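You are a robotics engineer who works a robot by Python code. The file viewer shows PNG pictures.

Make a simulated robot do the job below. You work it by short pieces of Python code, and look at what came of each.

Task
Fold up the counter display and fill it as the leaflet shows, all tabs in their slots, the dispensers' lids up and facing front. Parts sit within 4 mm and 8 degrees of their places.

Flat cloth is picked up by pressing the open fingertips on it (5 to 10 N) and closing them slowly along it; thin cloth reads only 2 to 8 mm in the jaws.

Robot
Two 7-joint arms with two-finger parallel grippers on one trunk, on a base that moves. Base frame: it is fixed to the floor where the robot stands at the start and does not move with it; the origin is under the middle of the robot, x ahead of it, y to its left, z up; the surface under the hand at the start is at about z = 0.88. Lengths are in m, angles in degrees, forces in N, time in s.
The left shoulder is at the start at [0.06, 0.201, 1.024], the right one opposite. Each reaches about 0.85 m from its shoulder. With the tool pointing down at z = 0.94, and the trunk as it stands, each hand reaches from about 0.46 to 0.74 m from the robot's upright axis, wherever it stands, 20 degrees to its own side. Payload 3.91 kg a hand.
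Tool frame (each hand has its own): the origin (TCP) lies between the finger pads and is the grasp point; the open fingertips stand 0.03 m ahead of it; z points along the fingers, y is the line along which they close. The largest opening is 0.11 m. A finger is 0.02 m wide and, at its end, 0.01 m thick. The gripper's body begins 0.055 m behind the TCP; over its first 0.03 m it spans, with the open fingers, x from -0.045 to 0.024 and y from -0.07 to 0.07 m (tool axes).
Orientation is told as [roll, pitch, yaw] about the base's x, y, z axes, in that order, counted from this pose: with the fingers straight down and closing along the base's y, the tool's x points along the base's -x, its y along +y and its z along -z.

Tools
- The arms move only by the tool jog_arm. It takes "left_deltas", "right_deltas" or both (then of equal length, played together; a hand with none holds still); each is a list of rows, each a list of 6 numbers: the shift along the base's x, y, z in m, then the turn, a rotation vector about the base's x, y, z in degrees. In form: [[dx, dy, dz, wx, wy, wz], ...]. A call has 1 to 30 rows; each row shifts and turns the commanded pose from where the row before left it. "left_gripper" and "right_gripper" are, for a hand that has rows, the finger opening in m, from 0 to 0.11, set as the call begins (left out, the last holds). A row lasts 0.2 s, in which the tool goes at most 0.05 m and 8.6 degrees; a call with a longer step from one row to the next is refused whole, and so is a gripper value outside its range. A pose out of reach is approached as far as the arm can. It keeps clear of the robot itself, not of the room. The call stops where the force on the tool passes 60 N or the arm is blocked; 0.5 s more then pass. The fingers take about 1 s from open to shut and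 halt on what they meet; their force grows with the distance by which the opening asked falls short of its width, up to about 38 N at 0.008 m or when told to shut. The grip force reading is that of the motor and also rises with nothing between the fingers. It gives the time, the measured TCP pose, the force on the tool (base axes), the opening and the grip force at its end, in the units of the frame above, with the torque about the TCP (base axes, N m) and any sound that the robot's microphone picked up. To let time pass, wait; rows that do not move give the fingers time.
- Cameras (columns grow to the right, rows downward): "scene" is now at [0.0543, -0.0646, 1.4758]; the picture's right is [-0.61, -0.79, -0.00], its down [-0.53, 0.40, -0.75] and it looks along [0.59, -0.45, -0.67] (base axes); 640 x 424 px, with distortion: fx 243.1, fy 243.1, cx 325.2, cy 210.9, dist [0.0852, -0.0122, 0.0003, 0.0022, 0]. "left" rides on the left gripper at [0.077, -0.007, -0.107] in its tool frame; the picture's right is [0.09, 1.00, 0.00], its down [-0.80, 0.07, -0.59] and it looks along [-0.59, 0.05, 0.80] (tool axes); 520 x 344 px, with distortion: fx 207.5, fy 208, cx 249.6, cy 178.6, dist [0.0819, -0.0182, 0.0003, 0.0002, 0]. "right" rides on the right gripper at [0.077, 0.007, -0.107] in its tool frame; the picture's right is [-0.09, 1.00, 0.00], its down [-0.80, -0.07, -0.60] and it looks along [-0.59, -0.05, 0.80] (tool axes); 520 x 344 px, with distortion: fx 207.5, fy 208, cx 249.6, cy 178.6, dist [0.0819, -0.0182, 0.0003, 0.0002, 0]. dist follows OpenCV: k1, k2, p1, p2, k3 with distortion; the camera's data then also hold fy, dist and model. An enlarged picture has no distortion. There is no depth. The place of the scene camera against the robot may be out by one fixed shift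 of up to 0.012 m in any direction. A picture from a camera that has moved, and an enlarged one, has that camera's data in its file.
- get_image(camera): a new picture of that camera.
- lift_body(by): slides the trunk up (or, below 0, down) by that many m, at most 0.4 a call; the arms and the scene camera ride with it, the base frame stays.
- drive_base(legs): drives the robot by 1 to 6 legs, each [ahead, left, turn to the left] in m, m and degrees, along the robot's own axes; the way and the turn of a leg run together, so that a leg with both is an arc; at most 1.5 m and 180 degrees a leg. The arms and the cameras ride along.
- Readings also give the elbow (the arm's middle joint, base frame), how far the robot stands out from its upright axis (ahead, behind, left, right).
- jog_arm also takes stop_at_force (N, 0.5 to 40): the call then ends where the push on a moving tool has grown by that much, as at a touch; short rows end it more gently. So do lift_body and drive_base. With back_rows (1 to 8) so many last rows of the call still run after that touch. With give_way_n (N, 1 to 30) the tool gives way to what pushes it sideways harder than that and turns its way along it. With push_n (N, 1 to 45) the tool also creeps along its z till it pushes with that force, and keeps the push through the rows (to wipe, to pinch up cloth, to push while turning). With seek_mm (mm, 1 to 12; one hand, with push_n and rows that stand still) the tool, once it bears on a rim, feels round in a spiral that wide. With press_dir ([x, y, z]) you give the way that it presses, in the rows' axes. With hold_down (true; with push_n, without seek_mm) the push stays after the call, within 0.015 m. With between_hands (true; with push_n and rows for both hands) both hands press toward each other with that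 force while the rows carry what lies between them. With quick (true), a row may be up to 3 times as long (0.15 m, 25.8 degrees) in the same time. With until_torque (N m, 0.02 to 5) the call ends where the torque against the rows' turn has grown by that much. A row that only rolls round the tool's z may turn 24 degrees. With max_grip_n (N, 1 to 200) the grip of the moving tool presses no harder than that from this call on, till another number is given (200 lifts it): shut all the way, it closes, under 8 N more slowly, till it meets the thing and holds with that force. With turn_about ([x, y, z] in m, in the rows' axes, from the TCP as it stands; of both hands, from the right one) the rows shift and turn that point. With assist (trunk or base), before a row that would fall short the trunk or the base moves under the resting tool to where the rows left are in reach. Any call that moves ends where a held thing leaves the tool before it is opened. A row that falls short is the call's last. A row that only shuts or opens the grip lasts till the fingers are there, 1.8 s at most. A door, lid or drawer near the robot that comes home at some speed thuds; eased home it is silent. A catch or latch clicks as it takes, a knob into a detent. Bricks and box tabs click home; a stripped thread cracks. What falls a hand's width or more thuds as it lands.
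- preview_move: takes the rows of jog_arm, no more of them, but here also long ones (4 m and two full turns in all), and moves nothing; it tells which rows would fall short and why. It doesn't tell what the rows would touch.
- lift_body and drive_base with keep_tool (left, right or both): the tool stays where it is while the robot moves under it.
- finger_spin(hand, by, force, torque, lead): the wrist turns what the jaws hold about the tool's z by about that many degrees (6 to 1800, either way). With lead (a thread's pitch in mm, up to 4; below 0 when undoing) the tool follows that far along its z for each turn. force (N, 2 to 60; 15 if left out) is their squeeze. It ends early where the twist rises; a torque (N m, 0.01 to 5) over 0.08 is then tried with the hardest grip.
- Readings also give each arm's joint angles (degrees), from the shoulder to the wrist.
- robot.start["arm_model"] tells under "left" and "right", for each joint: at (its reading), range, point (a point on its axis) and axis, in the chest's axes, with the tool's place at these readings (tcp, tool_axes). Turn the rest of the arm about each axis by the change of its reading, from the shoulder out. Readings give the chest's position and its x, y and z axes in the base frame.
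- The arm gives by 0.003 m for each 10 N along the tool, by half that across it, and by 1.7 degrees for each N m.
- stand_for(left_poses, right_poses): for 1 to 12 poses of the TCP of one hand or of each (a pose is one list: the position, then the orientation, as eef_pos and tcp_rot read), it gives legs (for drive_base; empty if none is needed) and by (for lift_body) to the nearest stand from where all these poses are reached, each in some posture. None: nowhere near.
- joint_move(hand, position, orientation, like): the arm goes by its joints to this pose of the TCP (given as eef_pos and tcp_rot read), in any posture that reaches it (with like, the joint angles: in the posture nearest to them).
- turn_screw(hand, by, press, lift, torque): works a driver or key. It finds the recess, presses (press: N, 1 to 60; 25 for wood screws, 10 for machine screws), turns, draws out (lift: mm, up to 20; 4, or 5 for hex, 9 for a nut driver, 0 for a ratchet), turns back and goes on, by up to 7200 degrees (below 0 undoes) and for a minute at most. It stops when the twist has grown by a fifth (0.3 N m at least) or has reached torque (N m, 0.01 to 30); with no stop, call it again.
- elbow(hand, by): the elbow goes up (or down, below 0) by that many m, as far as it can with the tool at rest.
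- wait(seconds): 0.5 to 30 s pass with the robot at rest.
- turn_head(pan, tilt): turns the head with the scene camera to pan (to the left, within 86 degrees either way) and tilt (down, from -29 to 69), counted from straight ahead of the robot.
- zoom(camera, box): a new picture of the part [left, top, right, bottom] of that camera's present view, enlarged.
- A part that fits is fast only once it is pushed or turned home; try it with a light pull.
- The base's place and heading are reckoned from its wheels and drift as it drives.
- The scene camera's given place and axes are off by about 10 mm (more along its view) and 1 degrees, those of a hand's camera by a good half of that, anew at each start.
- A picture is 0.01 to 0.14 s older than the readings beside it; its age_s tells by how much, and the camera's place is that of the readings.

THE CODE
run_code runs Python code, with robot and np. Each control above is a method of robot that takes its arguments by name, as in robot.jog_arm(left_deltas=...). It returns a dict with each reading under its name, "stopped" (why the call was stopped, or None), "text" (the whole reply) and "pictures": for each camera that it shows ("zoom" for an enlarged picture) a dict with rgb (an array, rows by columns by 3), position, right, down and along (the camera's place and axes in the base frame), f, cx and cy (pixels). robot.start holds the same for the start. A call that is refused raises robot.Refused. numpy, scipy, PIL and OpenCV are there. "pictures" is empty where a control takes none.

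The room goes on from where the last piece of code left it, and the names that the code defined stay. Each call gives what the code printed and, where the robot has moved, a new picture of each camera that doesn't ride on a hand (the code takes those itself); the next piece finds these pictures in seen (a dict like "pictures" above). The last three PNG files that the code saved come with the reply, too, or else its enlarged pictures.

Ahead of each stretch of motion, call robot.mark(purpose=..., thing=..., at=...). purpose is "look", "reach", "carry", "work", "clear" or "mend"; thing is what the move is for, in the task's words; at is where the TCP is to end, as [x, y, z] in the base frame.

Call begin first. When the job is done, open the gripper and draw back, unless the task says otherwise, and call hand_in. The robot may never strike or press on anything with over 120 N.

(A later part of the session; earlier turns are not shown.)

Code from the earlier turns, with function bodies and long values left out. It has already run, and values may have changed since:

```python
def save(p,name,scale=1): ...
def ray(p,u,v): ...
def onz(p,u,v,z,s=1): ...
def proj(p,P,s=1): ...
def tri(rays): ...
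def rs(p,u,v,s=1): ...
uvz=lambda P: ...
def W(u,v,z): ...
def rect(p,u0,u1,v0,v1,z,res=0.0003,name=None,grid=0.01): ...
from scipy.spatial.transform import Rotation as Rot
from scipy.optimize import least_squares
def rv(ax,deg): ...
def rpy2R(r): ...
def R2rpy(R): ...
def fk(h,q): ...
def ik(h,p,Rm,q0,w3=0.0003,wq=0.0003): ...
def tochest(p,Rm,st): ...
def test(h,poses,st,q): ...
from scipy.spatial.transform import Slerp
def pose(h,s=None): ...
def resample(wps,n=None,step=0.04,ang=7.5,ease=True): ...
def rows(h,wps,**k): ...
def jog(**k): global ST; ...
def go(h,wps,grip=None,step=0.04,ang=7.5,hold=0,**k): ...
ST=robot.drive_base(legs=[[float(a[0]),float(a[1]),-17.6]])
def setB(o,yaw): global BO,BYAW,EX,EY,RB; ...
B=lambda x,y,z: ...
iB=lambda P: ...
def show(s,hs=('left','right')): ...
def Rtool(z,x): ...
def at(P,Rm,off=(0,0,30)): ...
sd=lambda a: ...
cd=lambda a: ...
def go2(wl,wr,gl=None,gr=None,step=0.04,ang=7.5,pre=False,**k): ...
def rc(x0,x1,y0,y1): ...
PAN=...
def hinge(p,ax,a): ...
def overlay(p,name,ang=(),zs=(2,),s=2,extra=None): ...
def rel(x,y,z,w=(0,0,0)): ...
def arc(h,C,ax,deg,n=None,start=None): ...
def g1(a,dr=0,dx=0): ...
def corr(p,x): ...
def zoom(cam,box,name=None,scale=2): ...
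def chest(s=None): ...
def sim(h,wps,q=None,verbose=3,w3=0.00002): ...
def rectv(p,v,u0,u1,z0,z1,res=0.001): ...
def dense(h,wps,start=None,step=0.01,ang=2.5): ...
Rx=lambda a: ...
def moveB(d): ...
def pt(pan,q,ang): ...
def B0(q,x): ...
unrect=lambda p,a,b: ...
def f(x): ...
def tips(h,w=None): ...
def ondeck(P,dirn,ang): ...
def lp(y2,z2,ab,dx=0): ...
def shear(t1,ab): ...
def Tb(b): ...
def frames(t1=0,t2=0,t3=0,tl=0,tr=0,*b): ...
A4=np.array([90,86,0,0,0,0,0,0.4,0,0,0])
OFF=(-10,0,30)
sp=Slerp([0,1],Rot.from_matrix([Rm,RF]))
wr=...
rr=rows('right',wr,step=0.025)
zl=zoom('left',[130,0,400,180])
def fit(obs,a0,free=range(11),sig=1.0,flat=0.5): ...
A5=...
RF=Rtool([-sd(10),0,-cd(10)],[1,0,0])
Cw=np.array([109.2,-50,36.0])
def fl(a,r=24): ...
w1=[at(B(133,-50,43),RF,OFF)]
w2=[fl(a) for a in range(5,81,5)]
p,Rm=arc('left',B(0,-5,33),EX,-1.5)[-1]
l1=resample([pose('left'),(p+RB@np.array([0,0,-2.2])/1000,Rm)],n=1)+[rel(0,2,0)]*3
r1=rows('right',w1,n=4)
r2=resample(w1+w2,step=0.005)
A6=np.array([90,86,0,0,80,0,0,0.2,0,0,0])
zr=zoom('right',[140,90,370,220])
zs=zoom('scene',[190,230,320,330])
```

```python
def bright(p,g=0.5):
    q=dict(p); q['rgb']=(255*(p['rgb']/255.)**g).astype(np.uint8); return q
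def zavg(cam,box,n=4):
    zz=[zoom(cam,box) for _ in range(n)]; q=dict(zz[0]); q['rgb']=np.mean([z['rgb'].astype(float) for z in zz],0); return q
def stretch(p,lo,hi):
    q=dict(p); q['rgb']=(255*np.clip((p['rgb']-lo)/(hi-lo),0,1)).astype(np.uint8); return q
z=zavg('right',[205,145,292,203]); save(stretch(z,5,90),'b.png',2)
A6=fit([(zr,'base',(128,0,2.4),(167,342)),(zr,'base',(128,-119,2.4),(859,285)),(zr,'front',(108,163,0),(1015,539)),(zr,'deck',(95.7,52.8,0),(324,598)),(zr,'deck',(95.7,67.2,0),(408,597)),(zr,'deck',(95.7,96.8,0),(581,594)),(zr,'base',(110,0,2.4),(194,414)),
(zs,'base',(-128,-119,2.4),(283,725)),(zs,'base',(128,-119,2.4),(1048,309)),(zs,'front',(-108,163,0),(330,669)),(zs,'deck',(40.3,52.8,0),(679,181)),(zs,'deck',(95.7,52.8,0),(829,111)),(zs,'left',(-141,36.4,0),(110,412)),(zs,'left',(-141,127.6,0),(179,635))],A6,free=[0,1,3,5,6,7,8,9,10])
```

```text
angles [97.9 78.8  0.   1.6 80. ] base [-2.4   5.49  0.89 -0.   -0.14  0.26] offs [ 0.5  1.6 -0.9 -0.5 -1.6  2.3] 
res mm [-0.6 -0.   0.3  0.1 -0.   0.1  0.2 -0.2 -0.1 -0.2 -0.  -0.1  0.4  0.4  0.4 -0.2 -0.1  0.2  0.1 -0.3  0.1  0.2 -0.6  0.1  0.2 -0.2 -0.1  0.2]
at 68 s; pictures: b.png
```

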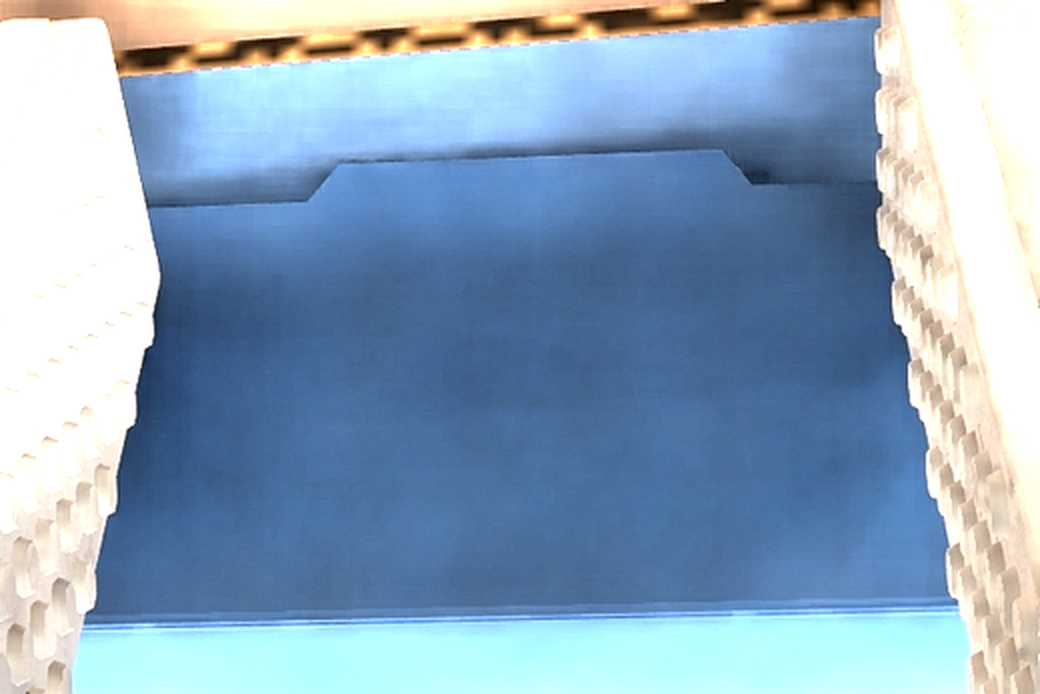

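```python
zt_=z
cv=lambda a,b,uv: tuple(proj(b,rs(a,*uv,2)[0]+rs(a,*uv,2)[1],2)[0])
A6=fit([(zr,'base',(128,0,2.4),(167,342)),(zr,'base',(128,-119,2.4),(859,285)),(zr,'front',(108,163,0),(1015,539)),(zr,'deck',(95.7,52.8,0),(324,598)),(zr,'deck',(95.7,67.2,0),(408,597)),(zr,'deck',(95.7,96.8,0),(581,594)),(zr,'base',(110,0,2.4),(194,414)),
(zr,'right',(141,68,0),cv(z,zr,(308,201))),(zr,'right',(141,96,0),cv(z,zr,(751,184))),
(zs,'base',(-128,-119,2.4),(283,725)),(zs,'base',(128,-119,2.4),(1048,309)),(zs,'front',(-108,163,0),(330,669)),(zs,'deck',(40.3,52.8,0),(679,181)),(zs,'deck',(95.7,52.8,0),(829,111)),(zs,'left',(-141,36.4,0),(110,412)),(zs,'left',(-141,127.6,0),(179,635))],A6,free=[0,1,3,4,5,6,7,8,9,10])
for y in(70,94): print(pt('right',(143.3,y,1.2),A6))
print(pt('base',(112.2,-34,2.4),A6),pt('base',(112.2,-66,2.4),A6))
Ao=A6.copy(); Ao[5:8]+=[0.5,1.6,-0.9]; overlay(stretch(z,5,90),'b.png',Ao,zs=(0,))
```

```text
angles [98.2 78.3  0.   1.4 76.7] base [-2.33  5.57  0.88  0.06 -0.2   0.22] offs [ 0.5  1.6 -1.  -0.5 -1.6  2.3] 
res mm [-0.6 -0.1  0.3  0.1  0.3  0.3  0.5 -0.2  0.1 -0.2  0.2 -0.1  0.4  0.3  0.5 -0.1 -1.6  0.   0.4 -0.2 -0.2  0.1  0.  -0.3  0.2  0.3 -0.5  0.2  0.3 -0.2 -0.2
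  0.2]
[114.6699 -38.1504   4.0731]
[114.7574 -61.9388   5.5106]
[109.2096 -27.7658   3.6092] [109.3332 -59.5416   3.5756]
at 68 s; pictures: b.png
```

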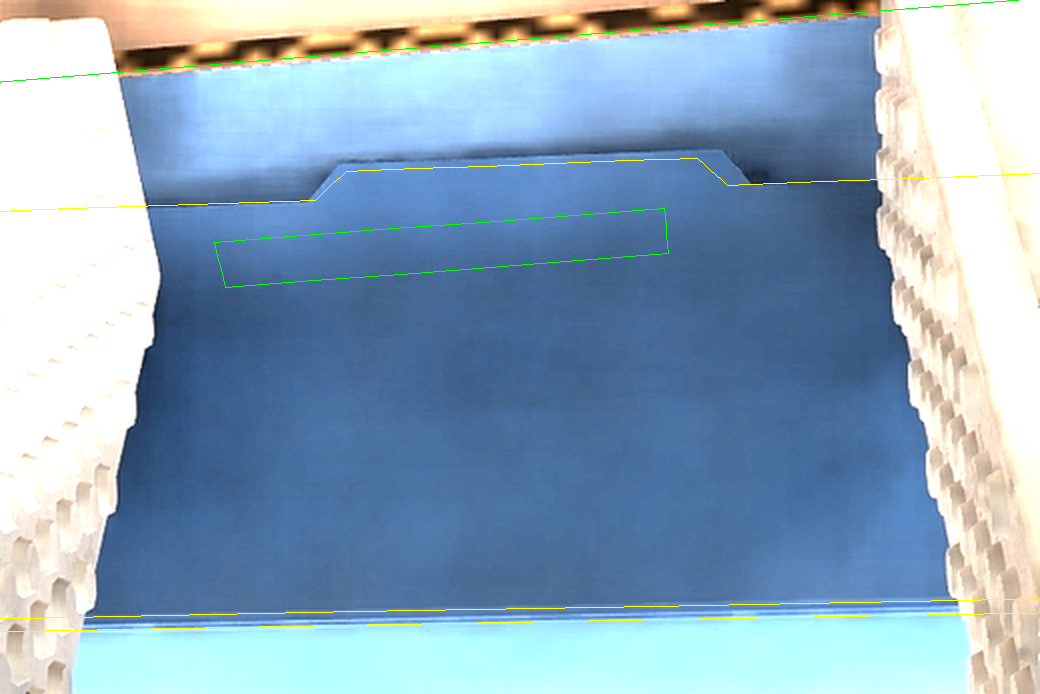

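```python
moveB((-2.3,5.6,0.2)); RF=Rtool([-sd(10),0,-cd(10)],[1,0,0])
p,Rm=arc('left',B(0,-4.5,33),EX,-2.5)[-1]
l1=resample([pose('left'),(p+RB@np.array([0,0,-2.6])/1000,Rm)],n=2)+[rel(0,2.2,0)]*3
robot.mark(purpose='work',thing='counter display, right tab to its slot',at=(pose('right')[0]+EY*0.0066).tolist())
jog(left_deltas=l1+[[0]*6]*3,right_deltas=[[0]*6]*2+[rel(0,2.2,0)]*3+[[0]*6]*3)
A7=np.array([90,85,0,0,78,0,0,0.4,0,0,0])
zr=zavg('right',[140,90,370,220],2); overlay(bright(zr,0.6),'a.png',A7,zs=(0,))
zs=zoom('scene',[190,230,320,330]); overlay(zs,'c.png',A7,zs=(0,))
```

```text
t 70.0 stopped: None
left TCP [-71.5 -44.7  56.4] tip [-63.6 -48.   27.7] z [ 0.265 -0.111 -0.958] y [-0.008  0.993 -0.118] F [-1.9 -1.8  6.2] T [ 0.18  0.06 -0.16] w 0.0283 g 27.9 
   q [-12.1, 57.3, 29.6, 69.7, -27.1, 68.7, -47.4] elb [0.42 0.01 1.21]
right TCP [133.2 -49.9  40. ] tip [128.2 -50.   10.4] z [-0.168 -0.002 -0.986] y [ 0.002 -1.     0.002] F [ 2.6 -0.7 -0.5] T [ 0.04 -0.1   0.03] w 0.0464 g 0.1 
   q [27.4, 31.1, 24.8, 92.2, -26.6, 60.1, -78.8] elb [ 0.28 -0.57  1.27]
  > left_mean force: [-0.23, 3.15, 6.69]
  > right_mean force: [-1.26, -2.83, -0.46]
at 70 s; pictures: scene, a.png, c.png
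```

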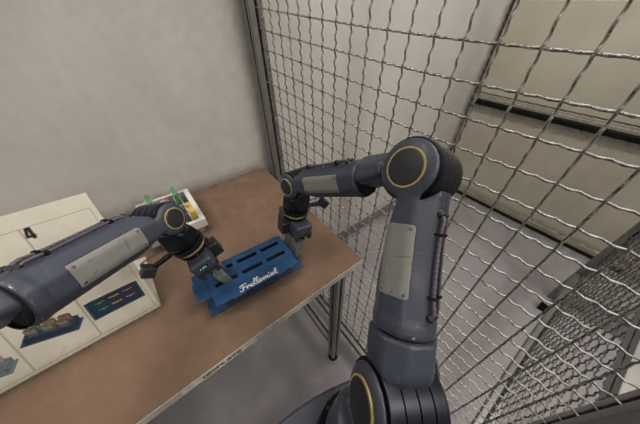

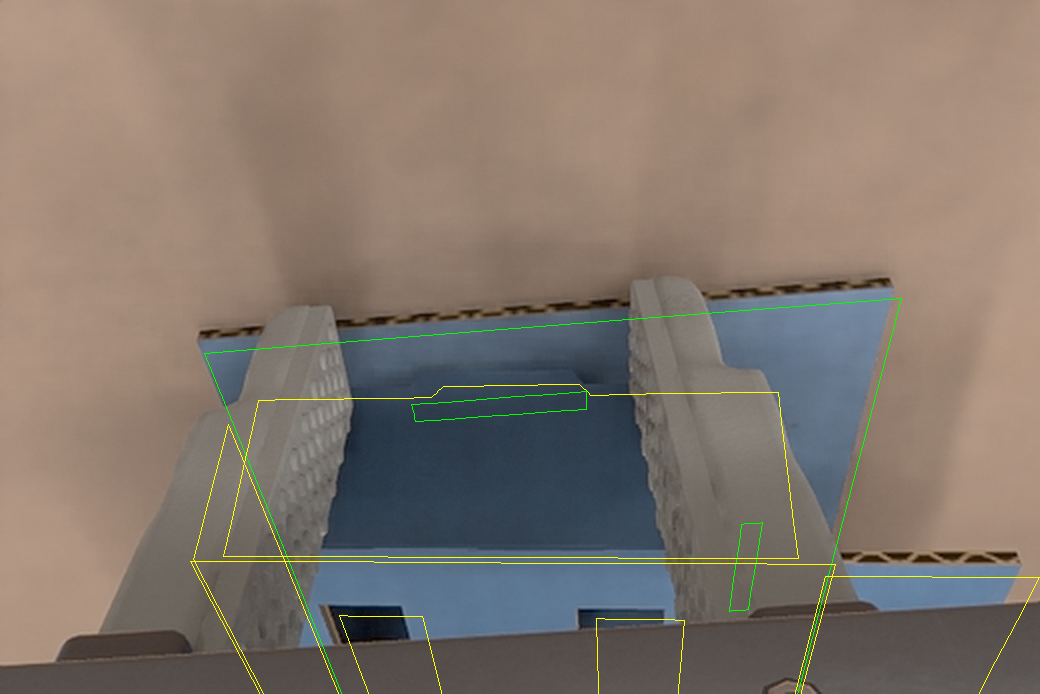

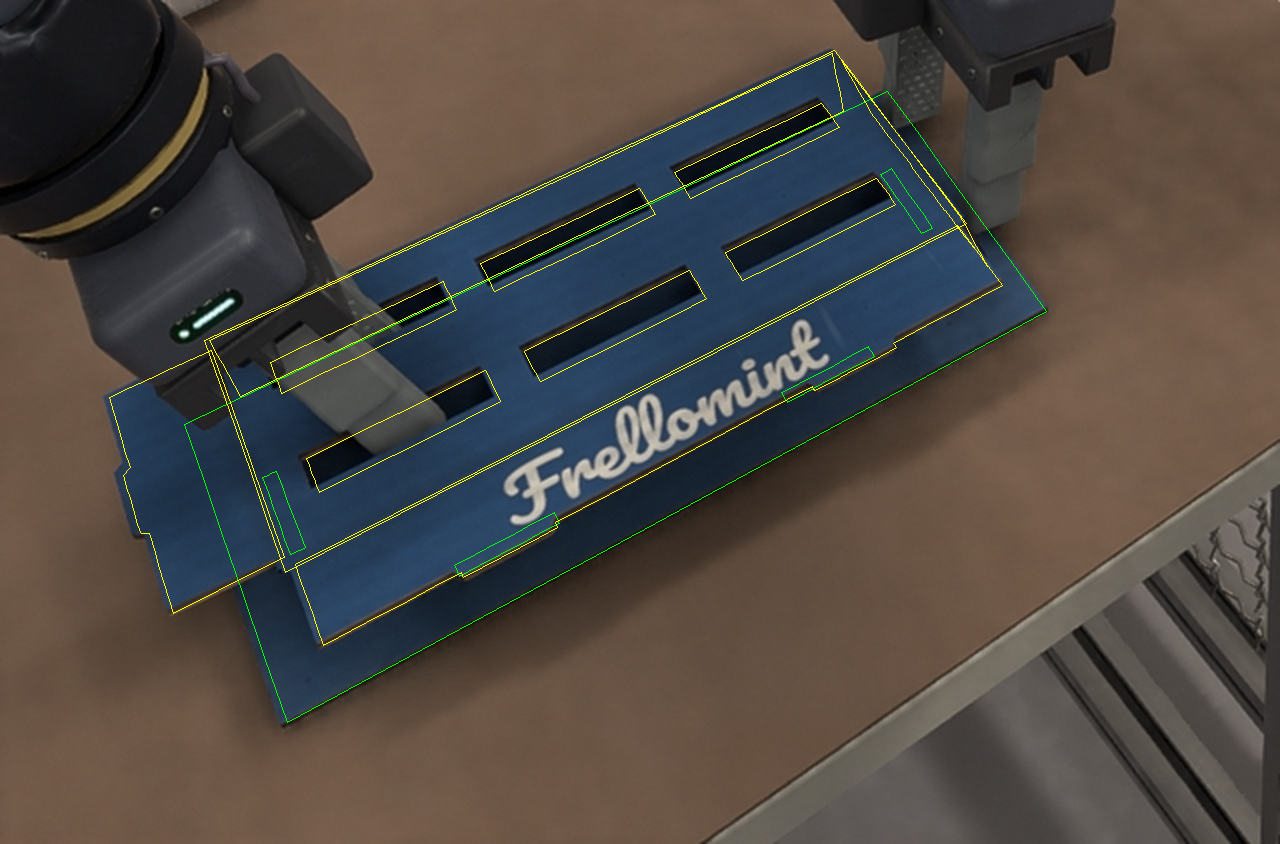

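```python
wl=arc('left',B(0,1,33),EX,5,n=4)
l1=[[0]*6]*3+resample([pose('left')]+wl,n=4,ease=False)
robot.mark(purpose='work',thing='counter display, right tab into its slot',at=(pose('right')[0]-EX*0.0057).tolist())
jog(left_deltas=l1+[[0]*6]*3,right_deltas=[rel(-1.9,0,0)]*3+[rel(0,0.4,-0.8)]*4+[[0]*6]*3)
A7=np.array([90,90,0,0,90,0,0,0.4,0,0,0])
zr=zavg('right',[140,90,370,220],2); overlay(bright(zr,0.6),'a.png',A7,zs=(0,))
z=zavg('right',[205,155,292,213]); save(stretch(z,5,90),'b.png',2)
zs=zoom('scene',[190,230,320,330]); overlay(zs,'c.png',A7,zs=(0,))
```

```text
t 72.1 stopped: None
left TCP [-71.9 -47.4  52.7] tip [-64.  -48.3  23.8] z [ 0.264 -0.029 -0.964] y [-0.012  0.999 -0.034] F [-1.2 -1.9  6. ] T [ 0.18  0.09 -0.08] w 0.0283 g 28.0 
   q [-12.4, 54.9, 28.7, 74.9, -29.5, 62.3, -45.7] elb [0.41 0.01 1.22]
right TCP [127.9 -46.8  37. ] tip [122.8 -46.9   7.4] z [-0.168 -0.002 -0.986] y [ 0.004 -1.     0.002] F [ 1.9 -0.3 -0.3] T [-0.02 -0.07  0.  ] w 0.0464 g 0.0 
   q [26.6, 31.8, 24.6, 92.1, -26.9, 59.8, -78.0] elb [ 0.29 -0.57  1.27]
  > left_mean force: [-1.09, 2.48, 5.54]
  > right_mean force: [-1.09, -2.65, 0.33]
  > heard: click
at 72 s; pictures: scene, a.png, b.png, c.png
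```

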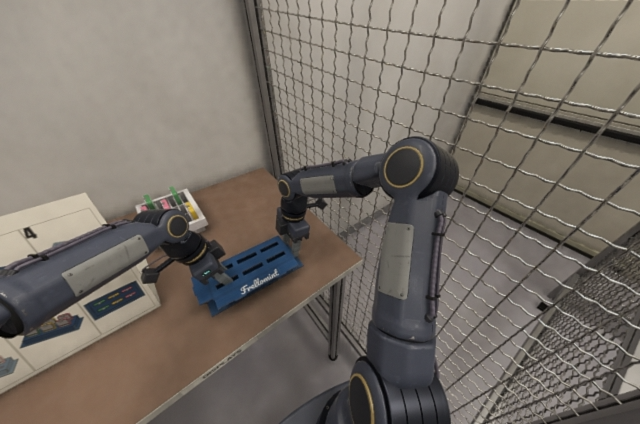

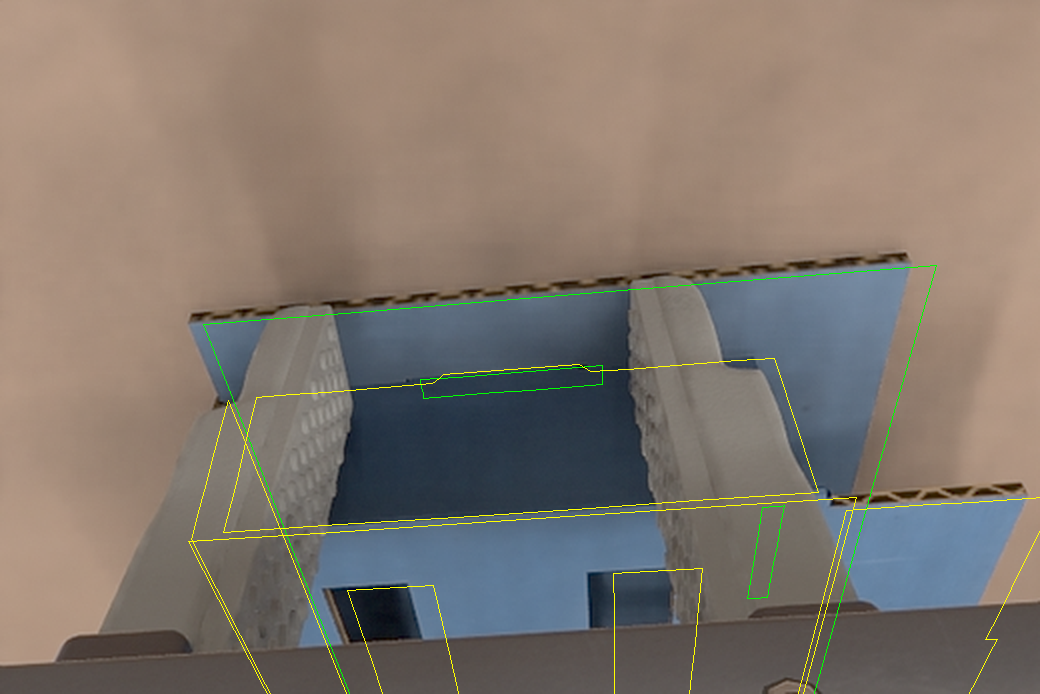

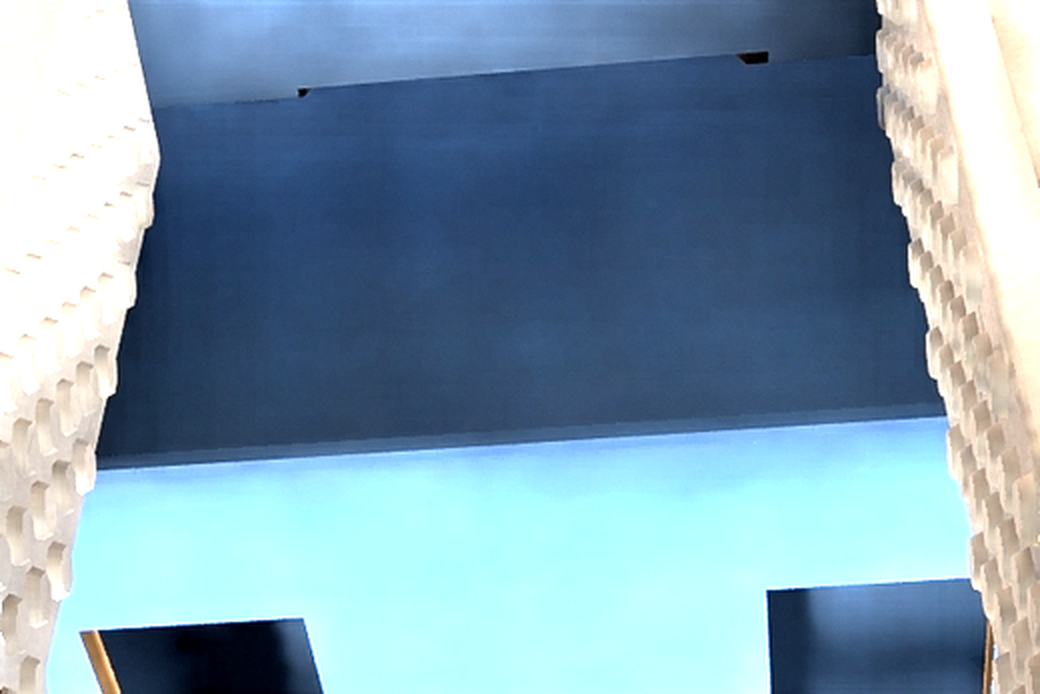

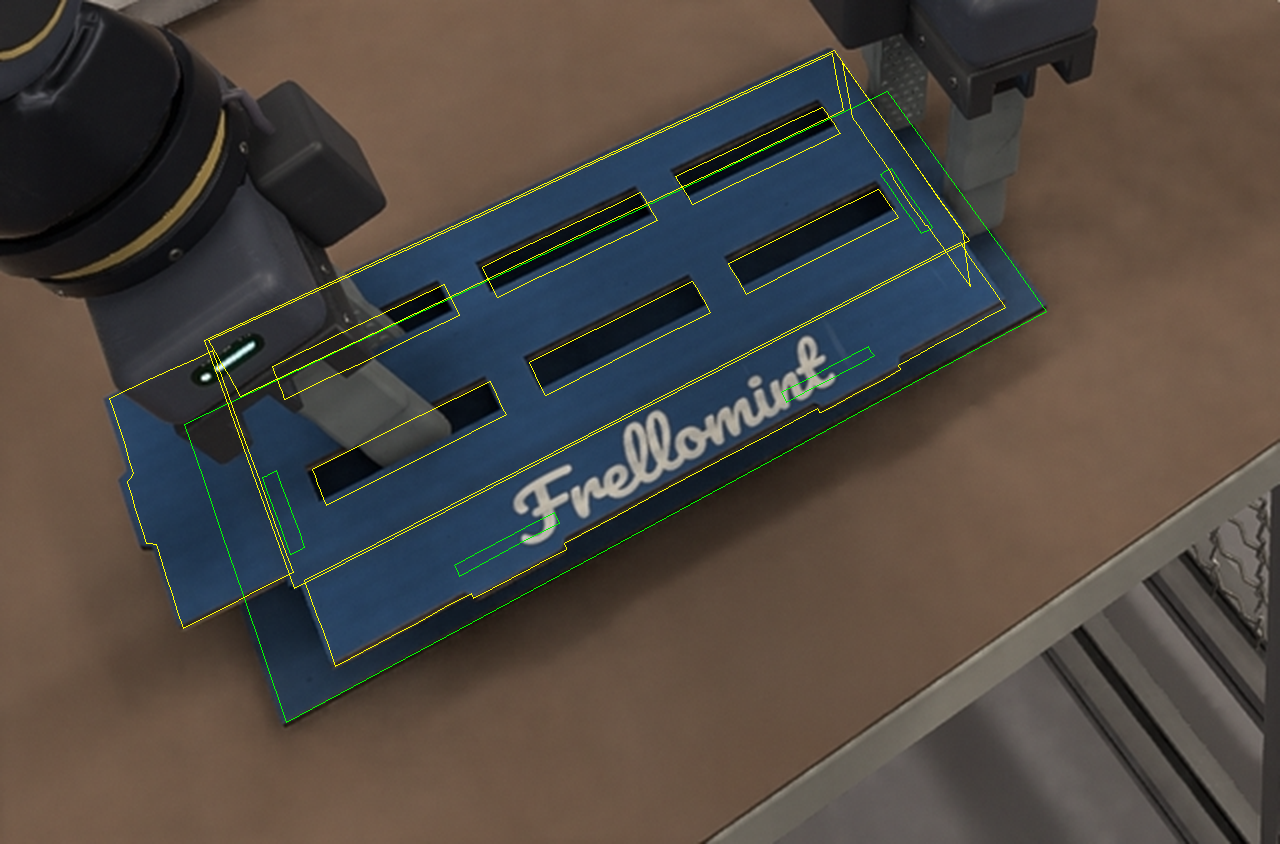

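```python
RG=Rtool([0,0,-1],[1,0,0]); RW=rv(EX,10)@RG; OFB=(0,-10,30)
p,Rm=pose('right')
w0=[(p+RB@np.array([9,0,3])/1000,Rm),(p+RB@np.array([12,-8,28])/1000,Rm)]
wr=[at(B(110,-90,58),Rm),at(B(40,-128,56),RW),at(B(2,-124,46),RW,OFB)]
sim('right',dense('right',w0+wr),verbose=5); print(robot.preview_move(right_deltas=rows('right',w0+wr))['text'])
robot.mark(purpose='reach',thing='counter display, front wall',at=wr[-1][0].tolist())
go('right',w0,step=0.015)
z=zavg('right',[190,120,310,200],2); save(stretch(z,5,110),'b.png',2)
go('right',wr,grip=0.0,step=0.025); show(ST,['left'])
zr=zavg('right',[90,0,370,200],2); overlay(bright(zr,0.7),'a.png',A7,zs=(0,))
zs=zoom('scene',[190,230,320,330]); overlay(zs,'c.png',A7,zs=(0,))
```

```text
0 [ 28.  32.  25.  91. -26.  61. -80.] err 0.000 0.0 elbow [ 0.286 -0.573  1.265]
5 [ 27.  25.  26.  95. -24.  63. -79.] err 0.000 0.0 elbow [ 0.257 -0.564  1.288]
10 [ 24.  19.  27. 103. -25.  59. -72.] err 0.000 0.0 elbow [ 0.232 -0.548  1.308]
15 [ 15.  16.  27. 113. -34.  53. -56.] err 0.000 0.0 elbow [ 0.22 -0.53  1.32]
20 [  6.  19.  27. 116. -41.  52. -42.] err 0.000 0.0 elbow [ 0.237 -0.517  1.32 ]
21 [  5.  20.  27. 116. -42.  52. -39.] err 0.000 0.0 elbow [ 0.243 -0.515  1.319]
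every row is in reach
t 73.3 stopped: None
right TCP [137.4 -54.7  66.3] tip [132.1 -54.7  36.8] z [-0.175  0.    -0.985] y [-0. -1. -0.] F [ 0.1 -0.4  0.4] T [-0.01  0.04  0.01] w 0.0464 g 0.0 
   q [28.0, 27.9, 25.7, 91.8, -24.5, 63.2, -80.2] elb [ 0.27 -0.57  1.28]
t 75.4 stopped: None
right TCP [   1.3 -141.1   70.9] tip [   1.3 -135.9   41.4] z [ 0.002  0.174 -0.985] y [-0.001 -0.985 -0.174] F [ 0.1  0.4 -0.6] T [-0.    0.01  0.02] w 0.0 g 23.0 
   q [4.5, 19.6, 26.8, 116.8, -42.1, 51.5, -38.7] elb [ 0.24 -0.51  1.32]
t 75.4 stopped: None
left TCP [-71.6 -47.1  52.6] tip [-63.7 -47.9  23.7] z [ 0.264 -0.027 -0.964] y [-0.014  0.999 -0.032] F [-0.5  0.   5. ] T [0.18 0.09 0.  ] w 0.0283 g 27.8 
   q [-12.5, 55.0, 28.6, 74.8, -29.6, 62.2, -45.5] elb [0.41 0.01 1.22]
at 75 s; pictures: scene, b.png, a.png, c.png
```

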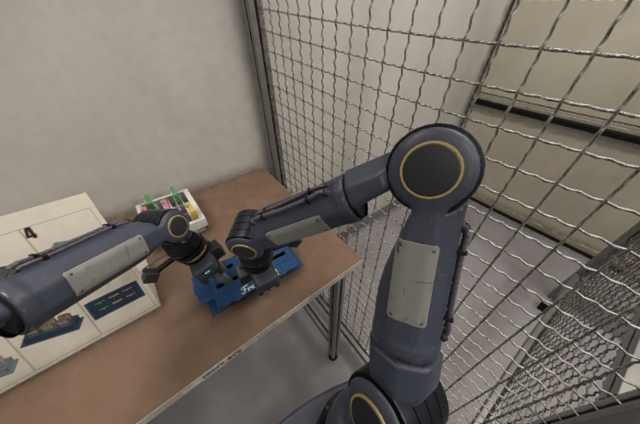

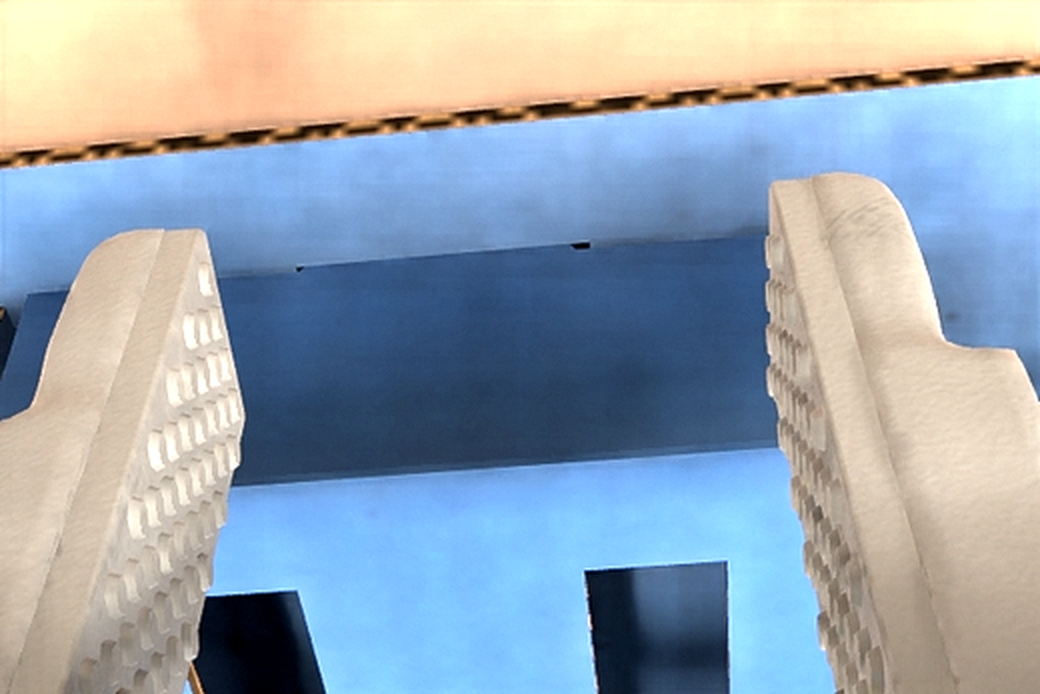

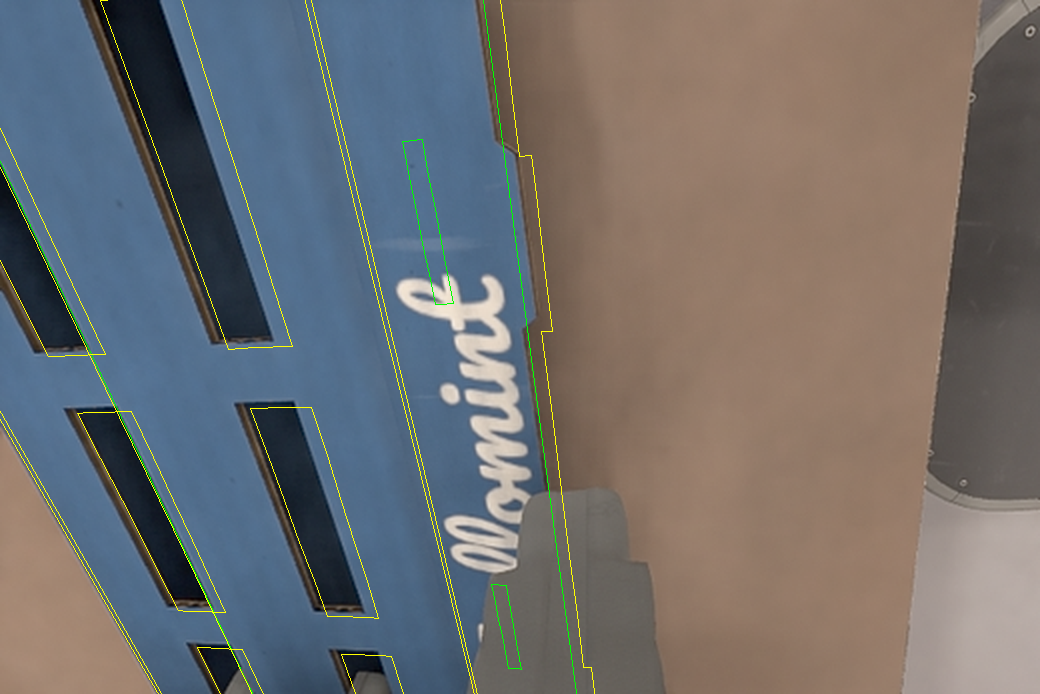

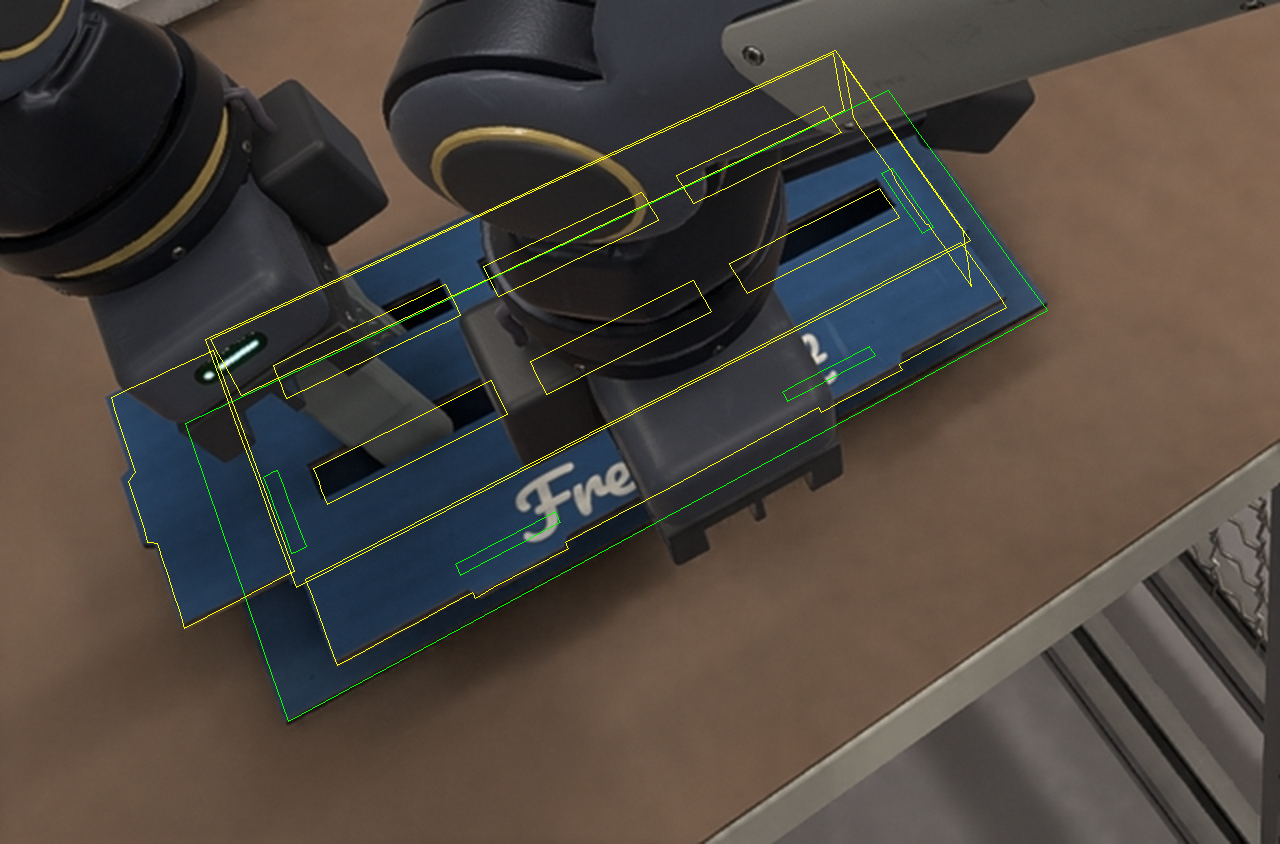

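```python
Cf=np.array([2,-97.3,34.5])
def fw(a,r=25): return at(B(*(Cf+[0,-r*cd(a)-1.2*sd(a),-r*sd(a)+1.2*cd(a)])),RW,OFB)
w2=[fw(a) for a in range(0,76,5)]
robot.mark(purpose='work',thing='counter display, fold the front wall down',at=fw(90)[0].tolist())
go('right',w2,step=0.005,hold=3,stop_at_force=12); show(ST,['left'])
A8=np.array([88,91,75,0,88,0,1,0.4,0,0,0])
zr=zavg('right',[130,0,340,190],2); overlay(bright(zr,0.6),'a.png',A8,zs=(0,))
zs=zavg('scene',[200,270,275,325],2); overlay(bright(zs,0.7),'c.png',A8,zs=(0,))
```

```text
t 78.1 stopped: None
right TCP [   2.  -119.6   39.2] tip [   2.  -114.6    9.6] z [ 0.001  0.165 -0.986] y [ 0.002 -0.986 -0.165] F [-1.1 -5.5  2.5] T [-0.15 -0.01  0.04] w 0.0 g 23.2 
   q [4.6, 25.7, 23.9, 115.0, -46.5, 48.0, -37.1] elb [ 0.28 -0.51  1.31]
  > left_mean force: [4.43, -1.74, 2.94]
  > right_mean force: [-6.28, 2.82, 2.99]
t 78.1 stopped: None
left TCP [-71.9 -43.8  51. ] tip [-63.7 -44.5  22.1] z [ 0.271 -0.021 -0.962] y [-0.028  0.999 -0.03 ] F [0.7 5.3 3.7] T [ 0.21 -0.01  0.39] w 0.0279 g 27.5 
   q [-12.3, 55.1, 28.5, 74.8, -29.5, 61.7, -45.1] elb [0.41 0.01 1.23]
  > left_mean force: [4.43, -1.74, 2.94]
  > right_mean force: [-6.28, 2.82, 2.99]
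at 78 s; pictures: scene, a.png, c.png
```

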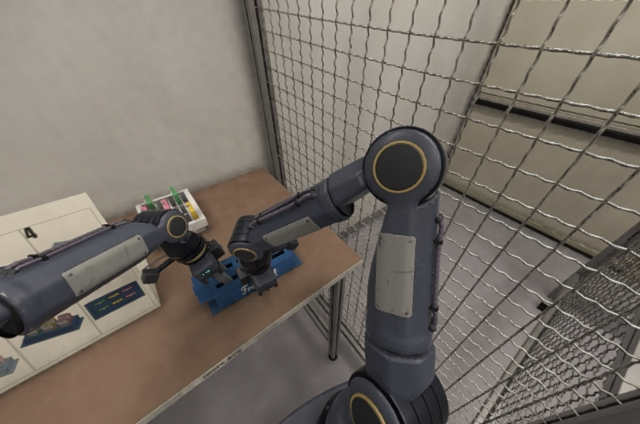

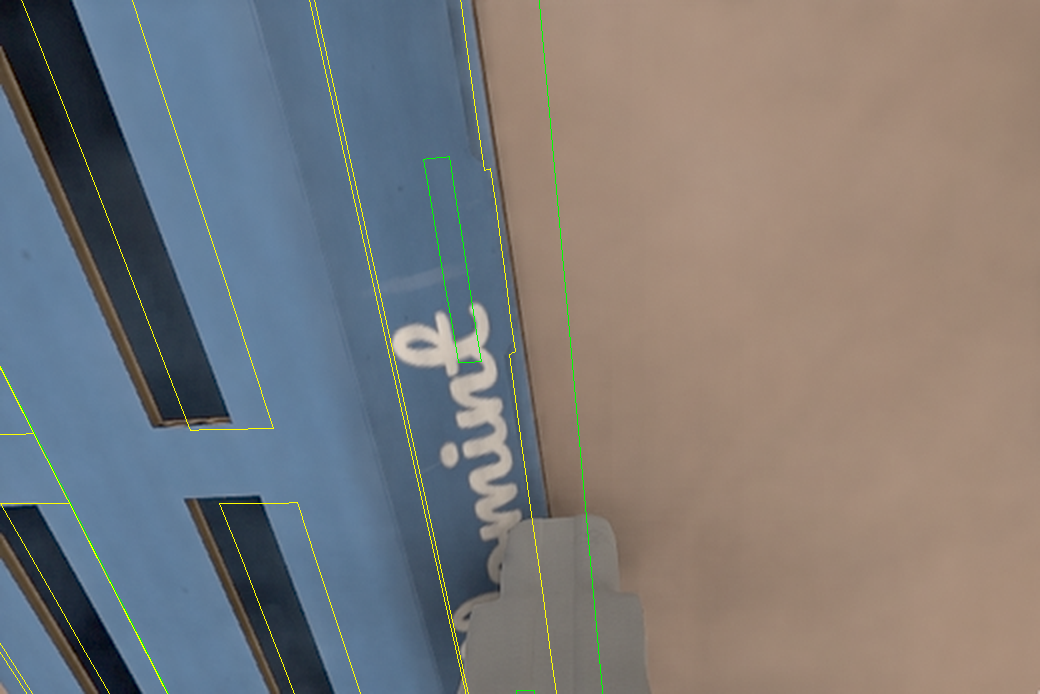

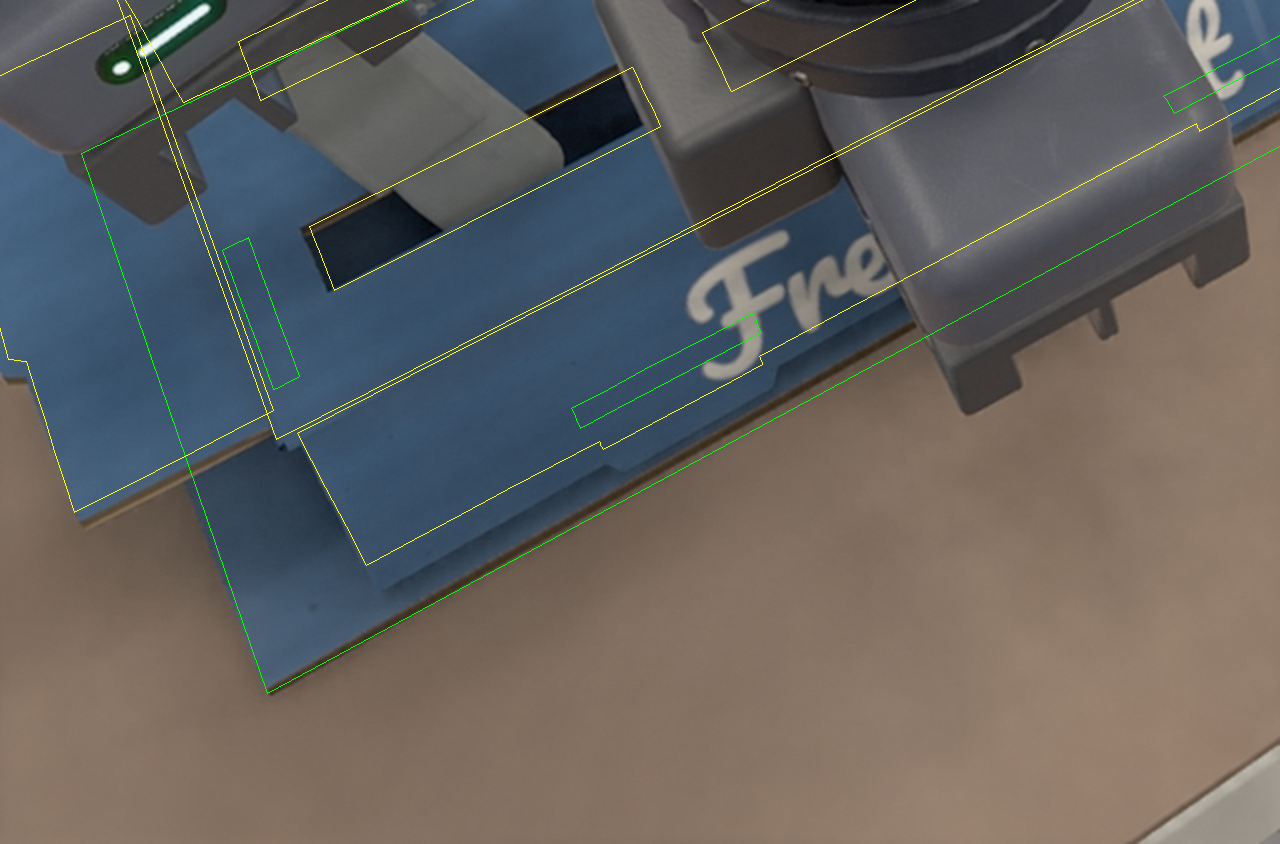

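```python
PAN['right']=[[(110,36.4),(141,36.4),(141,67),(143.8,69.3),(143.8,94.7),(141,97),(141,127.6),(110,127.6)]]; PAN['left']=[[(-x,y) for x,y in PAN['right'][0]]]
PAN['front']=[[(-108,132),(108,132),(108,163),(70,163),(67.7,165.8),(42.3,165.8),(40,163),(-40,163),(-42.3,165.8),(-67.7,165.8),(-70,163),(-108,163)]]
zl=zavg('left',[90,0,330,160],2); save(bright(zl,0.7),'b.png',2)
A8=fit([(zr,'deck',(40.3,96.8,0),(152,429)),(zr,'deck',(40.3,111.2,0),(233,424)),(zr,'deck',(27.7,96.8,0),(184,499)),(zr,'deck',(27.7,111.2,0),(261,496)),(zr,'front',(70,163,0),(471,153)),
(zs,'base',(-128,-119,2.4),(266,687)),(zs,'front',(-108,163,0),(384,588)),(zs,'front',(-70,163,0),(606,466)),(zs,'front',(-40,163,0),(776,371)),(zs,'deck',(-95.7,96.8,0),(301,229)),(zs,'deck',(-95.7,111.2,0),(327,294)),(zs,'deck',(-111,133,0),(281,452)),(zs,'left',(-141,127.6,0),(80,523))],[88,91,58,0,88,0,5,0.4,0,0,1.8],free=[0,1,2,5,6,10])
print(pt('front',(0,165.8,2.4),A8),pt('base',(0,-102.2,2.4),A8),pt('deck',(0,132,1.2),A8))
z=zavg('right',[190,15,277,73]); save(stretch(z,10,130),'a.png',2)
z=zavg('scene',[215,287,255,317]); save(stretch(z,10,110),'c.png',2)
```

```text
angles [86.2 95.9 56.   0.  88. ] base [-3.23  6.65  0.4   0.    0.    2.02] offs [ 0.6  0.4  1.4 -0.6 -0.4  0.1] 
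res mm [ 0.1  0.1 -0.  -0.2  0.1  0.2  0.  -0.1 -0.2  0.1  0.3 -0.1 -0.5  1.  -0.1 -0.  -0.3 -0.2  0.1  0.1  0.5  0.   0.  -0.9  0.   0.1]
[   0.7911 -107.1229    0.42  ] [  0.3548 -94.7732   2.7832] [  0.2017 -90.4402  29.5621]
at 78 s; pictures: b.png, a.png, c.png
```

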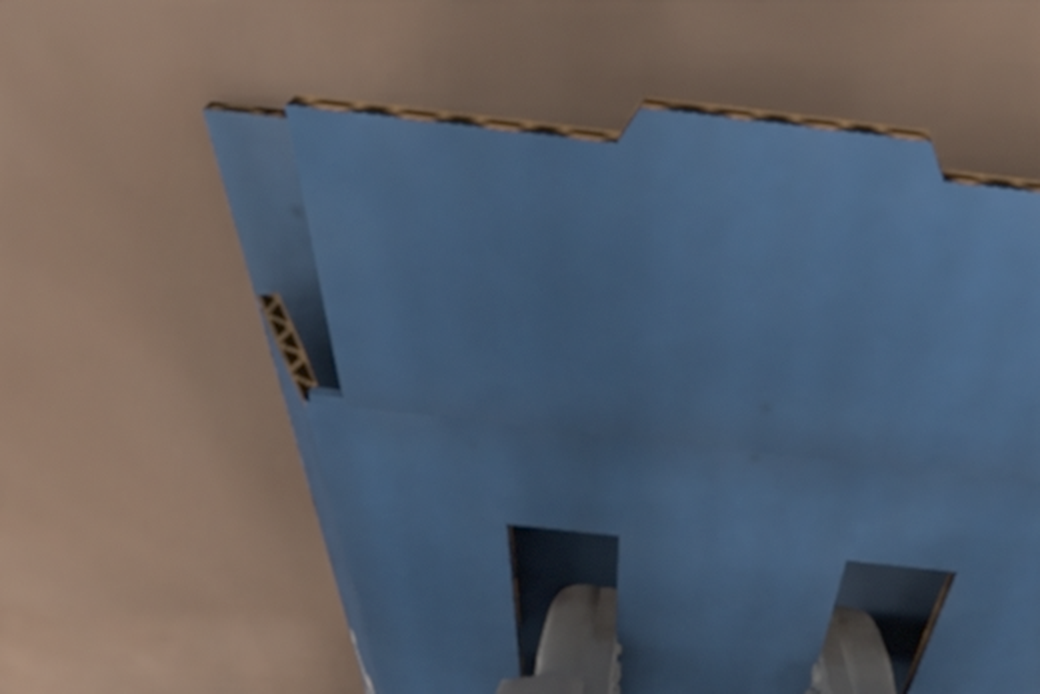

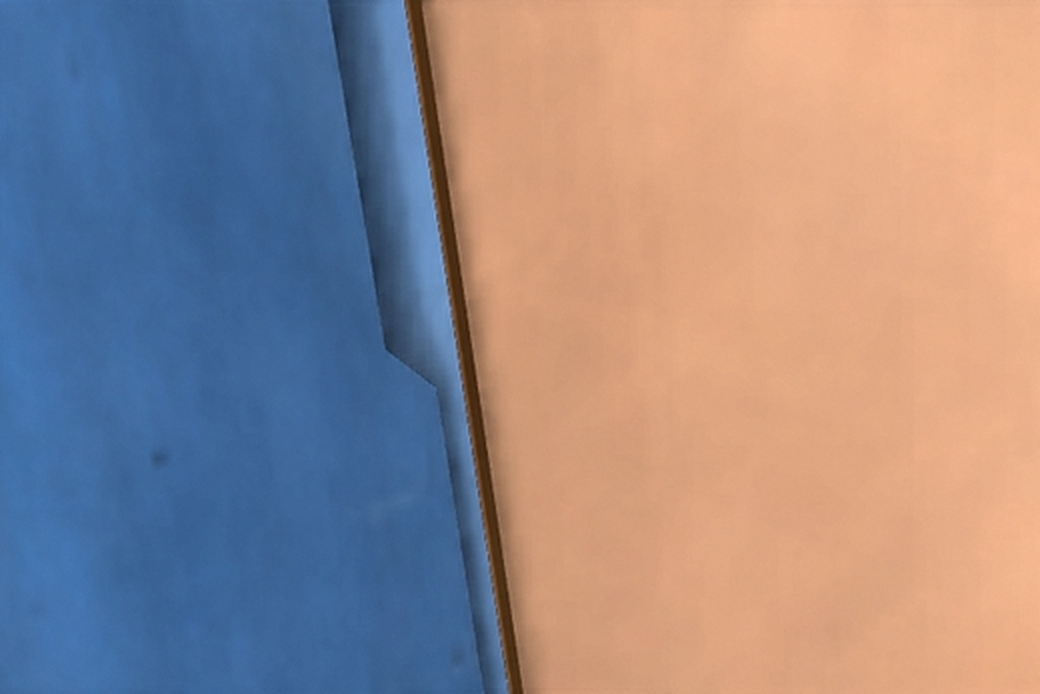

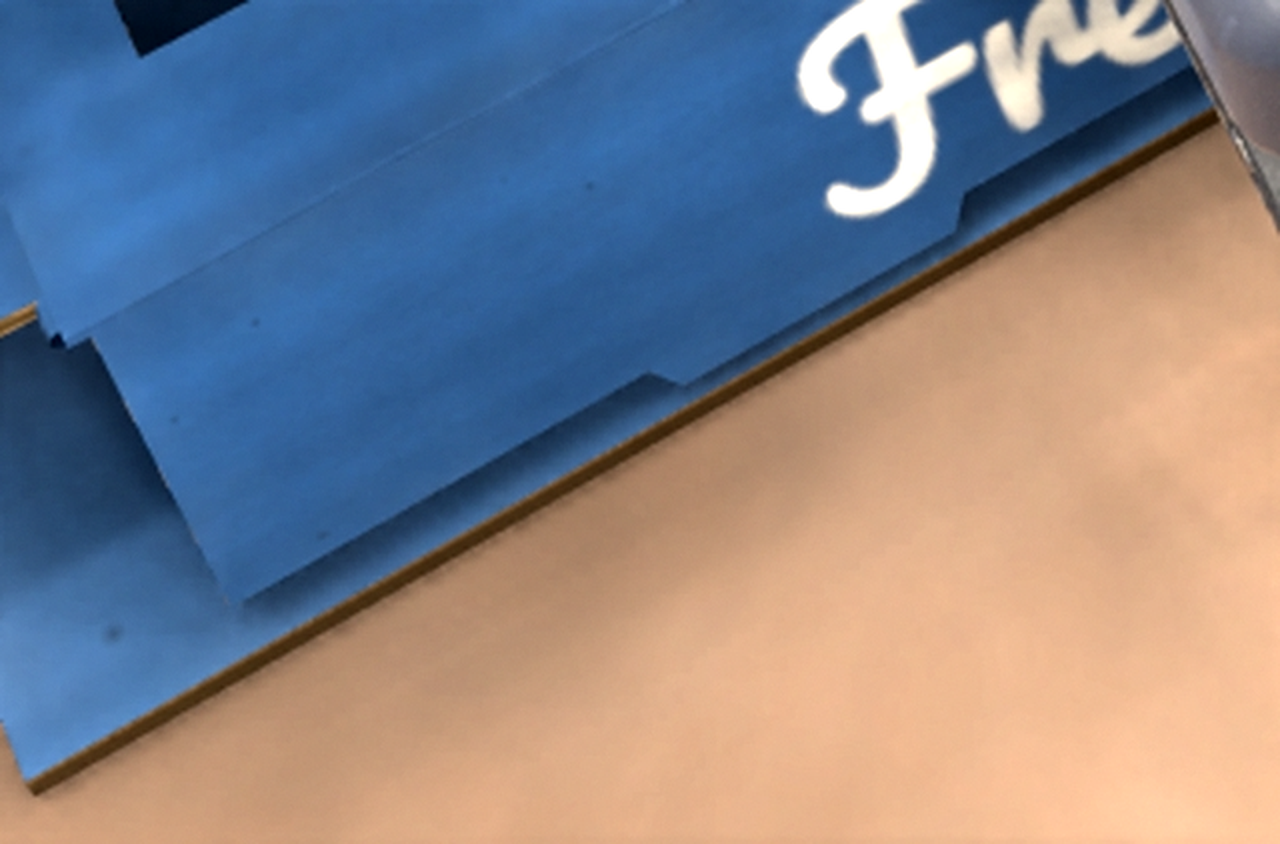

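```python
A8=fit([(zr,'deck',(40.3,96.8,0),(152,429)),(zr,'deck',(40.3,111.2,0),(233,424)),(zr,'deck',(27.7,96.8,0),(184,499)),(zr,'deck',(27.7,111.2,0),(261,496)),(zr,'front',(70,163,0),(471,153)),
(zs,'base',(-128,-119,2.4),(266,687)),(zs,'front',(-108,163,0),(384,588)),(zs,'front',(-70,163,0),(606,466)),(zs,'front',(-40,163,0),(776,371)),(zs,'deck',(-95.7,96.8,0),(301,229)),(zs,'deck',(-95.7,111.2,0),(327,294)),(zs,'deck',(-111,133,0),(276,447)),(zs,'left',(-141,127.6,0),(80,523)),
(zl,'base',(-128,-119,2.4),(203,110)),(zl,'left',(-141,127.6,0),(285,104)),(zl,'left',(-141,97,0),(619,142)),(zl,'left',(-141,67,0),(945,181)),(zl,'deck',(-95.7,111.2,0),(506,524)),(zl,'deck',(-95.7,96.8,0),(619,536)),(zl,'deck',(-95.7,67.2,0),(847,561)),(zl,'deck',(-95.7,52.8,0),(956,572)),(zl,'deck',(-111,133,0),(311,387)),(zl,'front',(-108,163,0),(259,295))],A8,free=[0,1,2,3,5,6,7,8,9,10],flat=0.1)
print(pt('front',(0,165.8,2.4),A8),pt('base',(0,-102.2,2.4),A8),pt('deck',(0,132,1.2),A8),pt('deck',(0,32,1.2),A8))
z=zavg('scene',[270,228,315,275]); overlay(stretch(z,10,130),'c.png',A8,zs=(0,))
z=zavg('left',[300,30,420,150]); overlay(stretch(z,10,130),'b.png',A8,zs=(0,))
```

```text
angles [88.2 92.7 56.4 -2.4 88. ] base [-2.55  8.2   0.27  1.01 -0.1   2.12] offs [-0.2  0.3  1.2 -1.5 -0.4  0.4  1.6  0.1 -1.6] 
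res mm [ 0.1  0.1 -0.  -0.2  0.2  0.2  0.1 -0.1 -0.3 -0.1  0.6 -0.2 -0.5  0.9 -0.2 -0.1 -0.4 -0.5 -0.1  0.2  0.4  0.1  0.7 -0.1 -0.4 -0.4  0.   0.3  0.  -0.4  0.3
 -0.2  0.6 -0.1  0.1 -0.3 -0.2 -0.2 -0.4  0.1 -0.2  0.4  0.   0.6 -0.2 -0.1]
[   1.7091 -107.1596    0.8056] [  1.1945 -93.2386   0.8701] [  1.0348 -90.5425  29.9833] [-2.6374  8.6363 33.2347]
at 78 s; pictures: c.png, b.png
```

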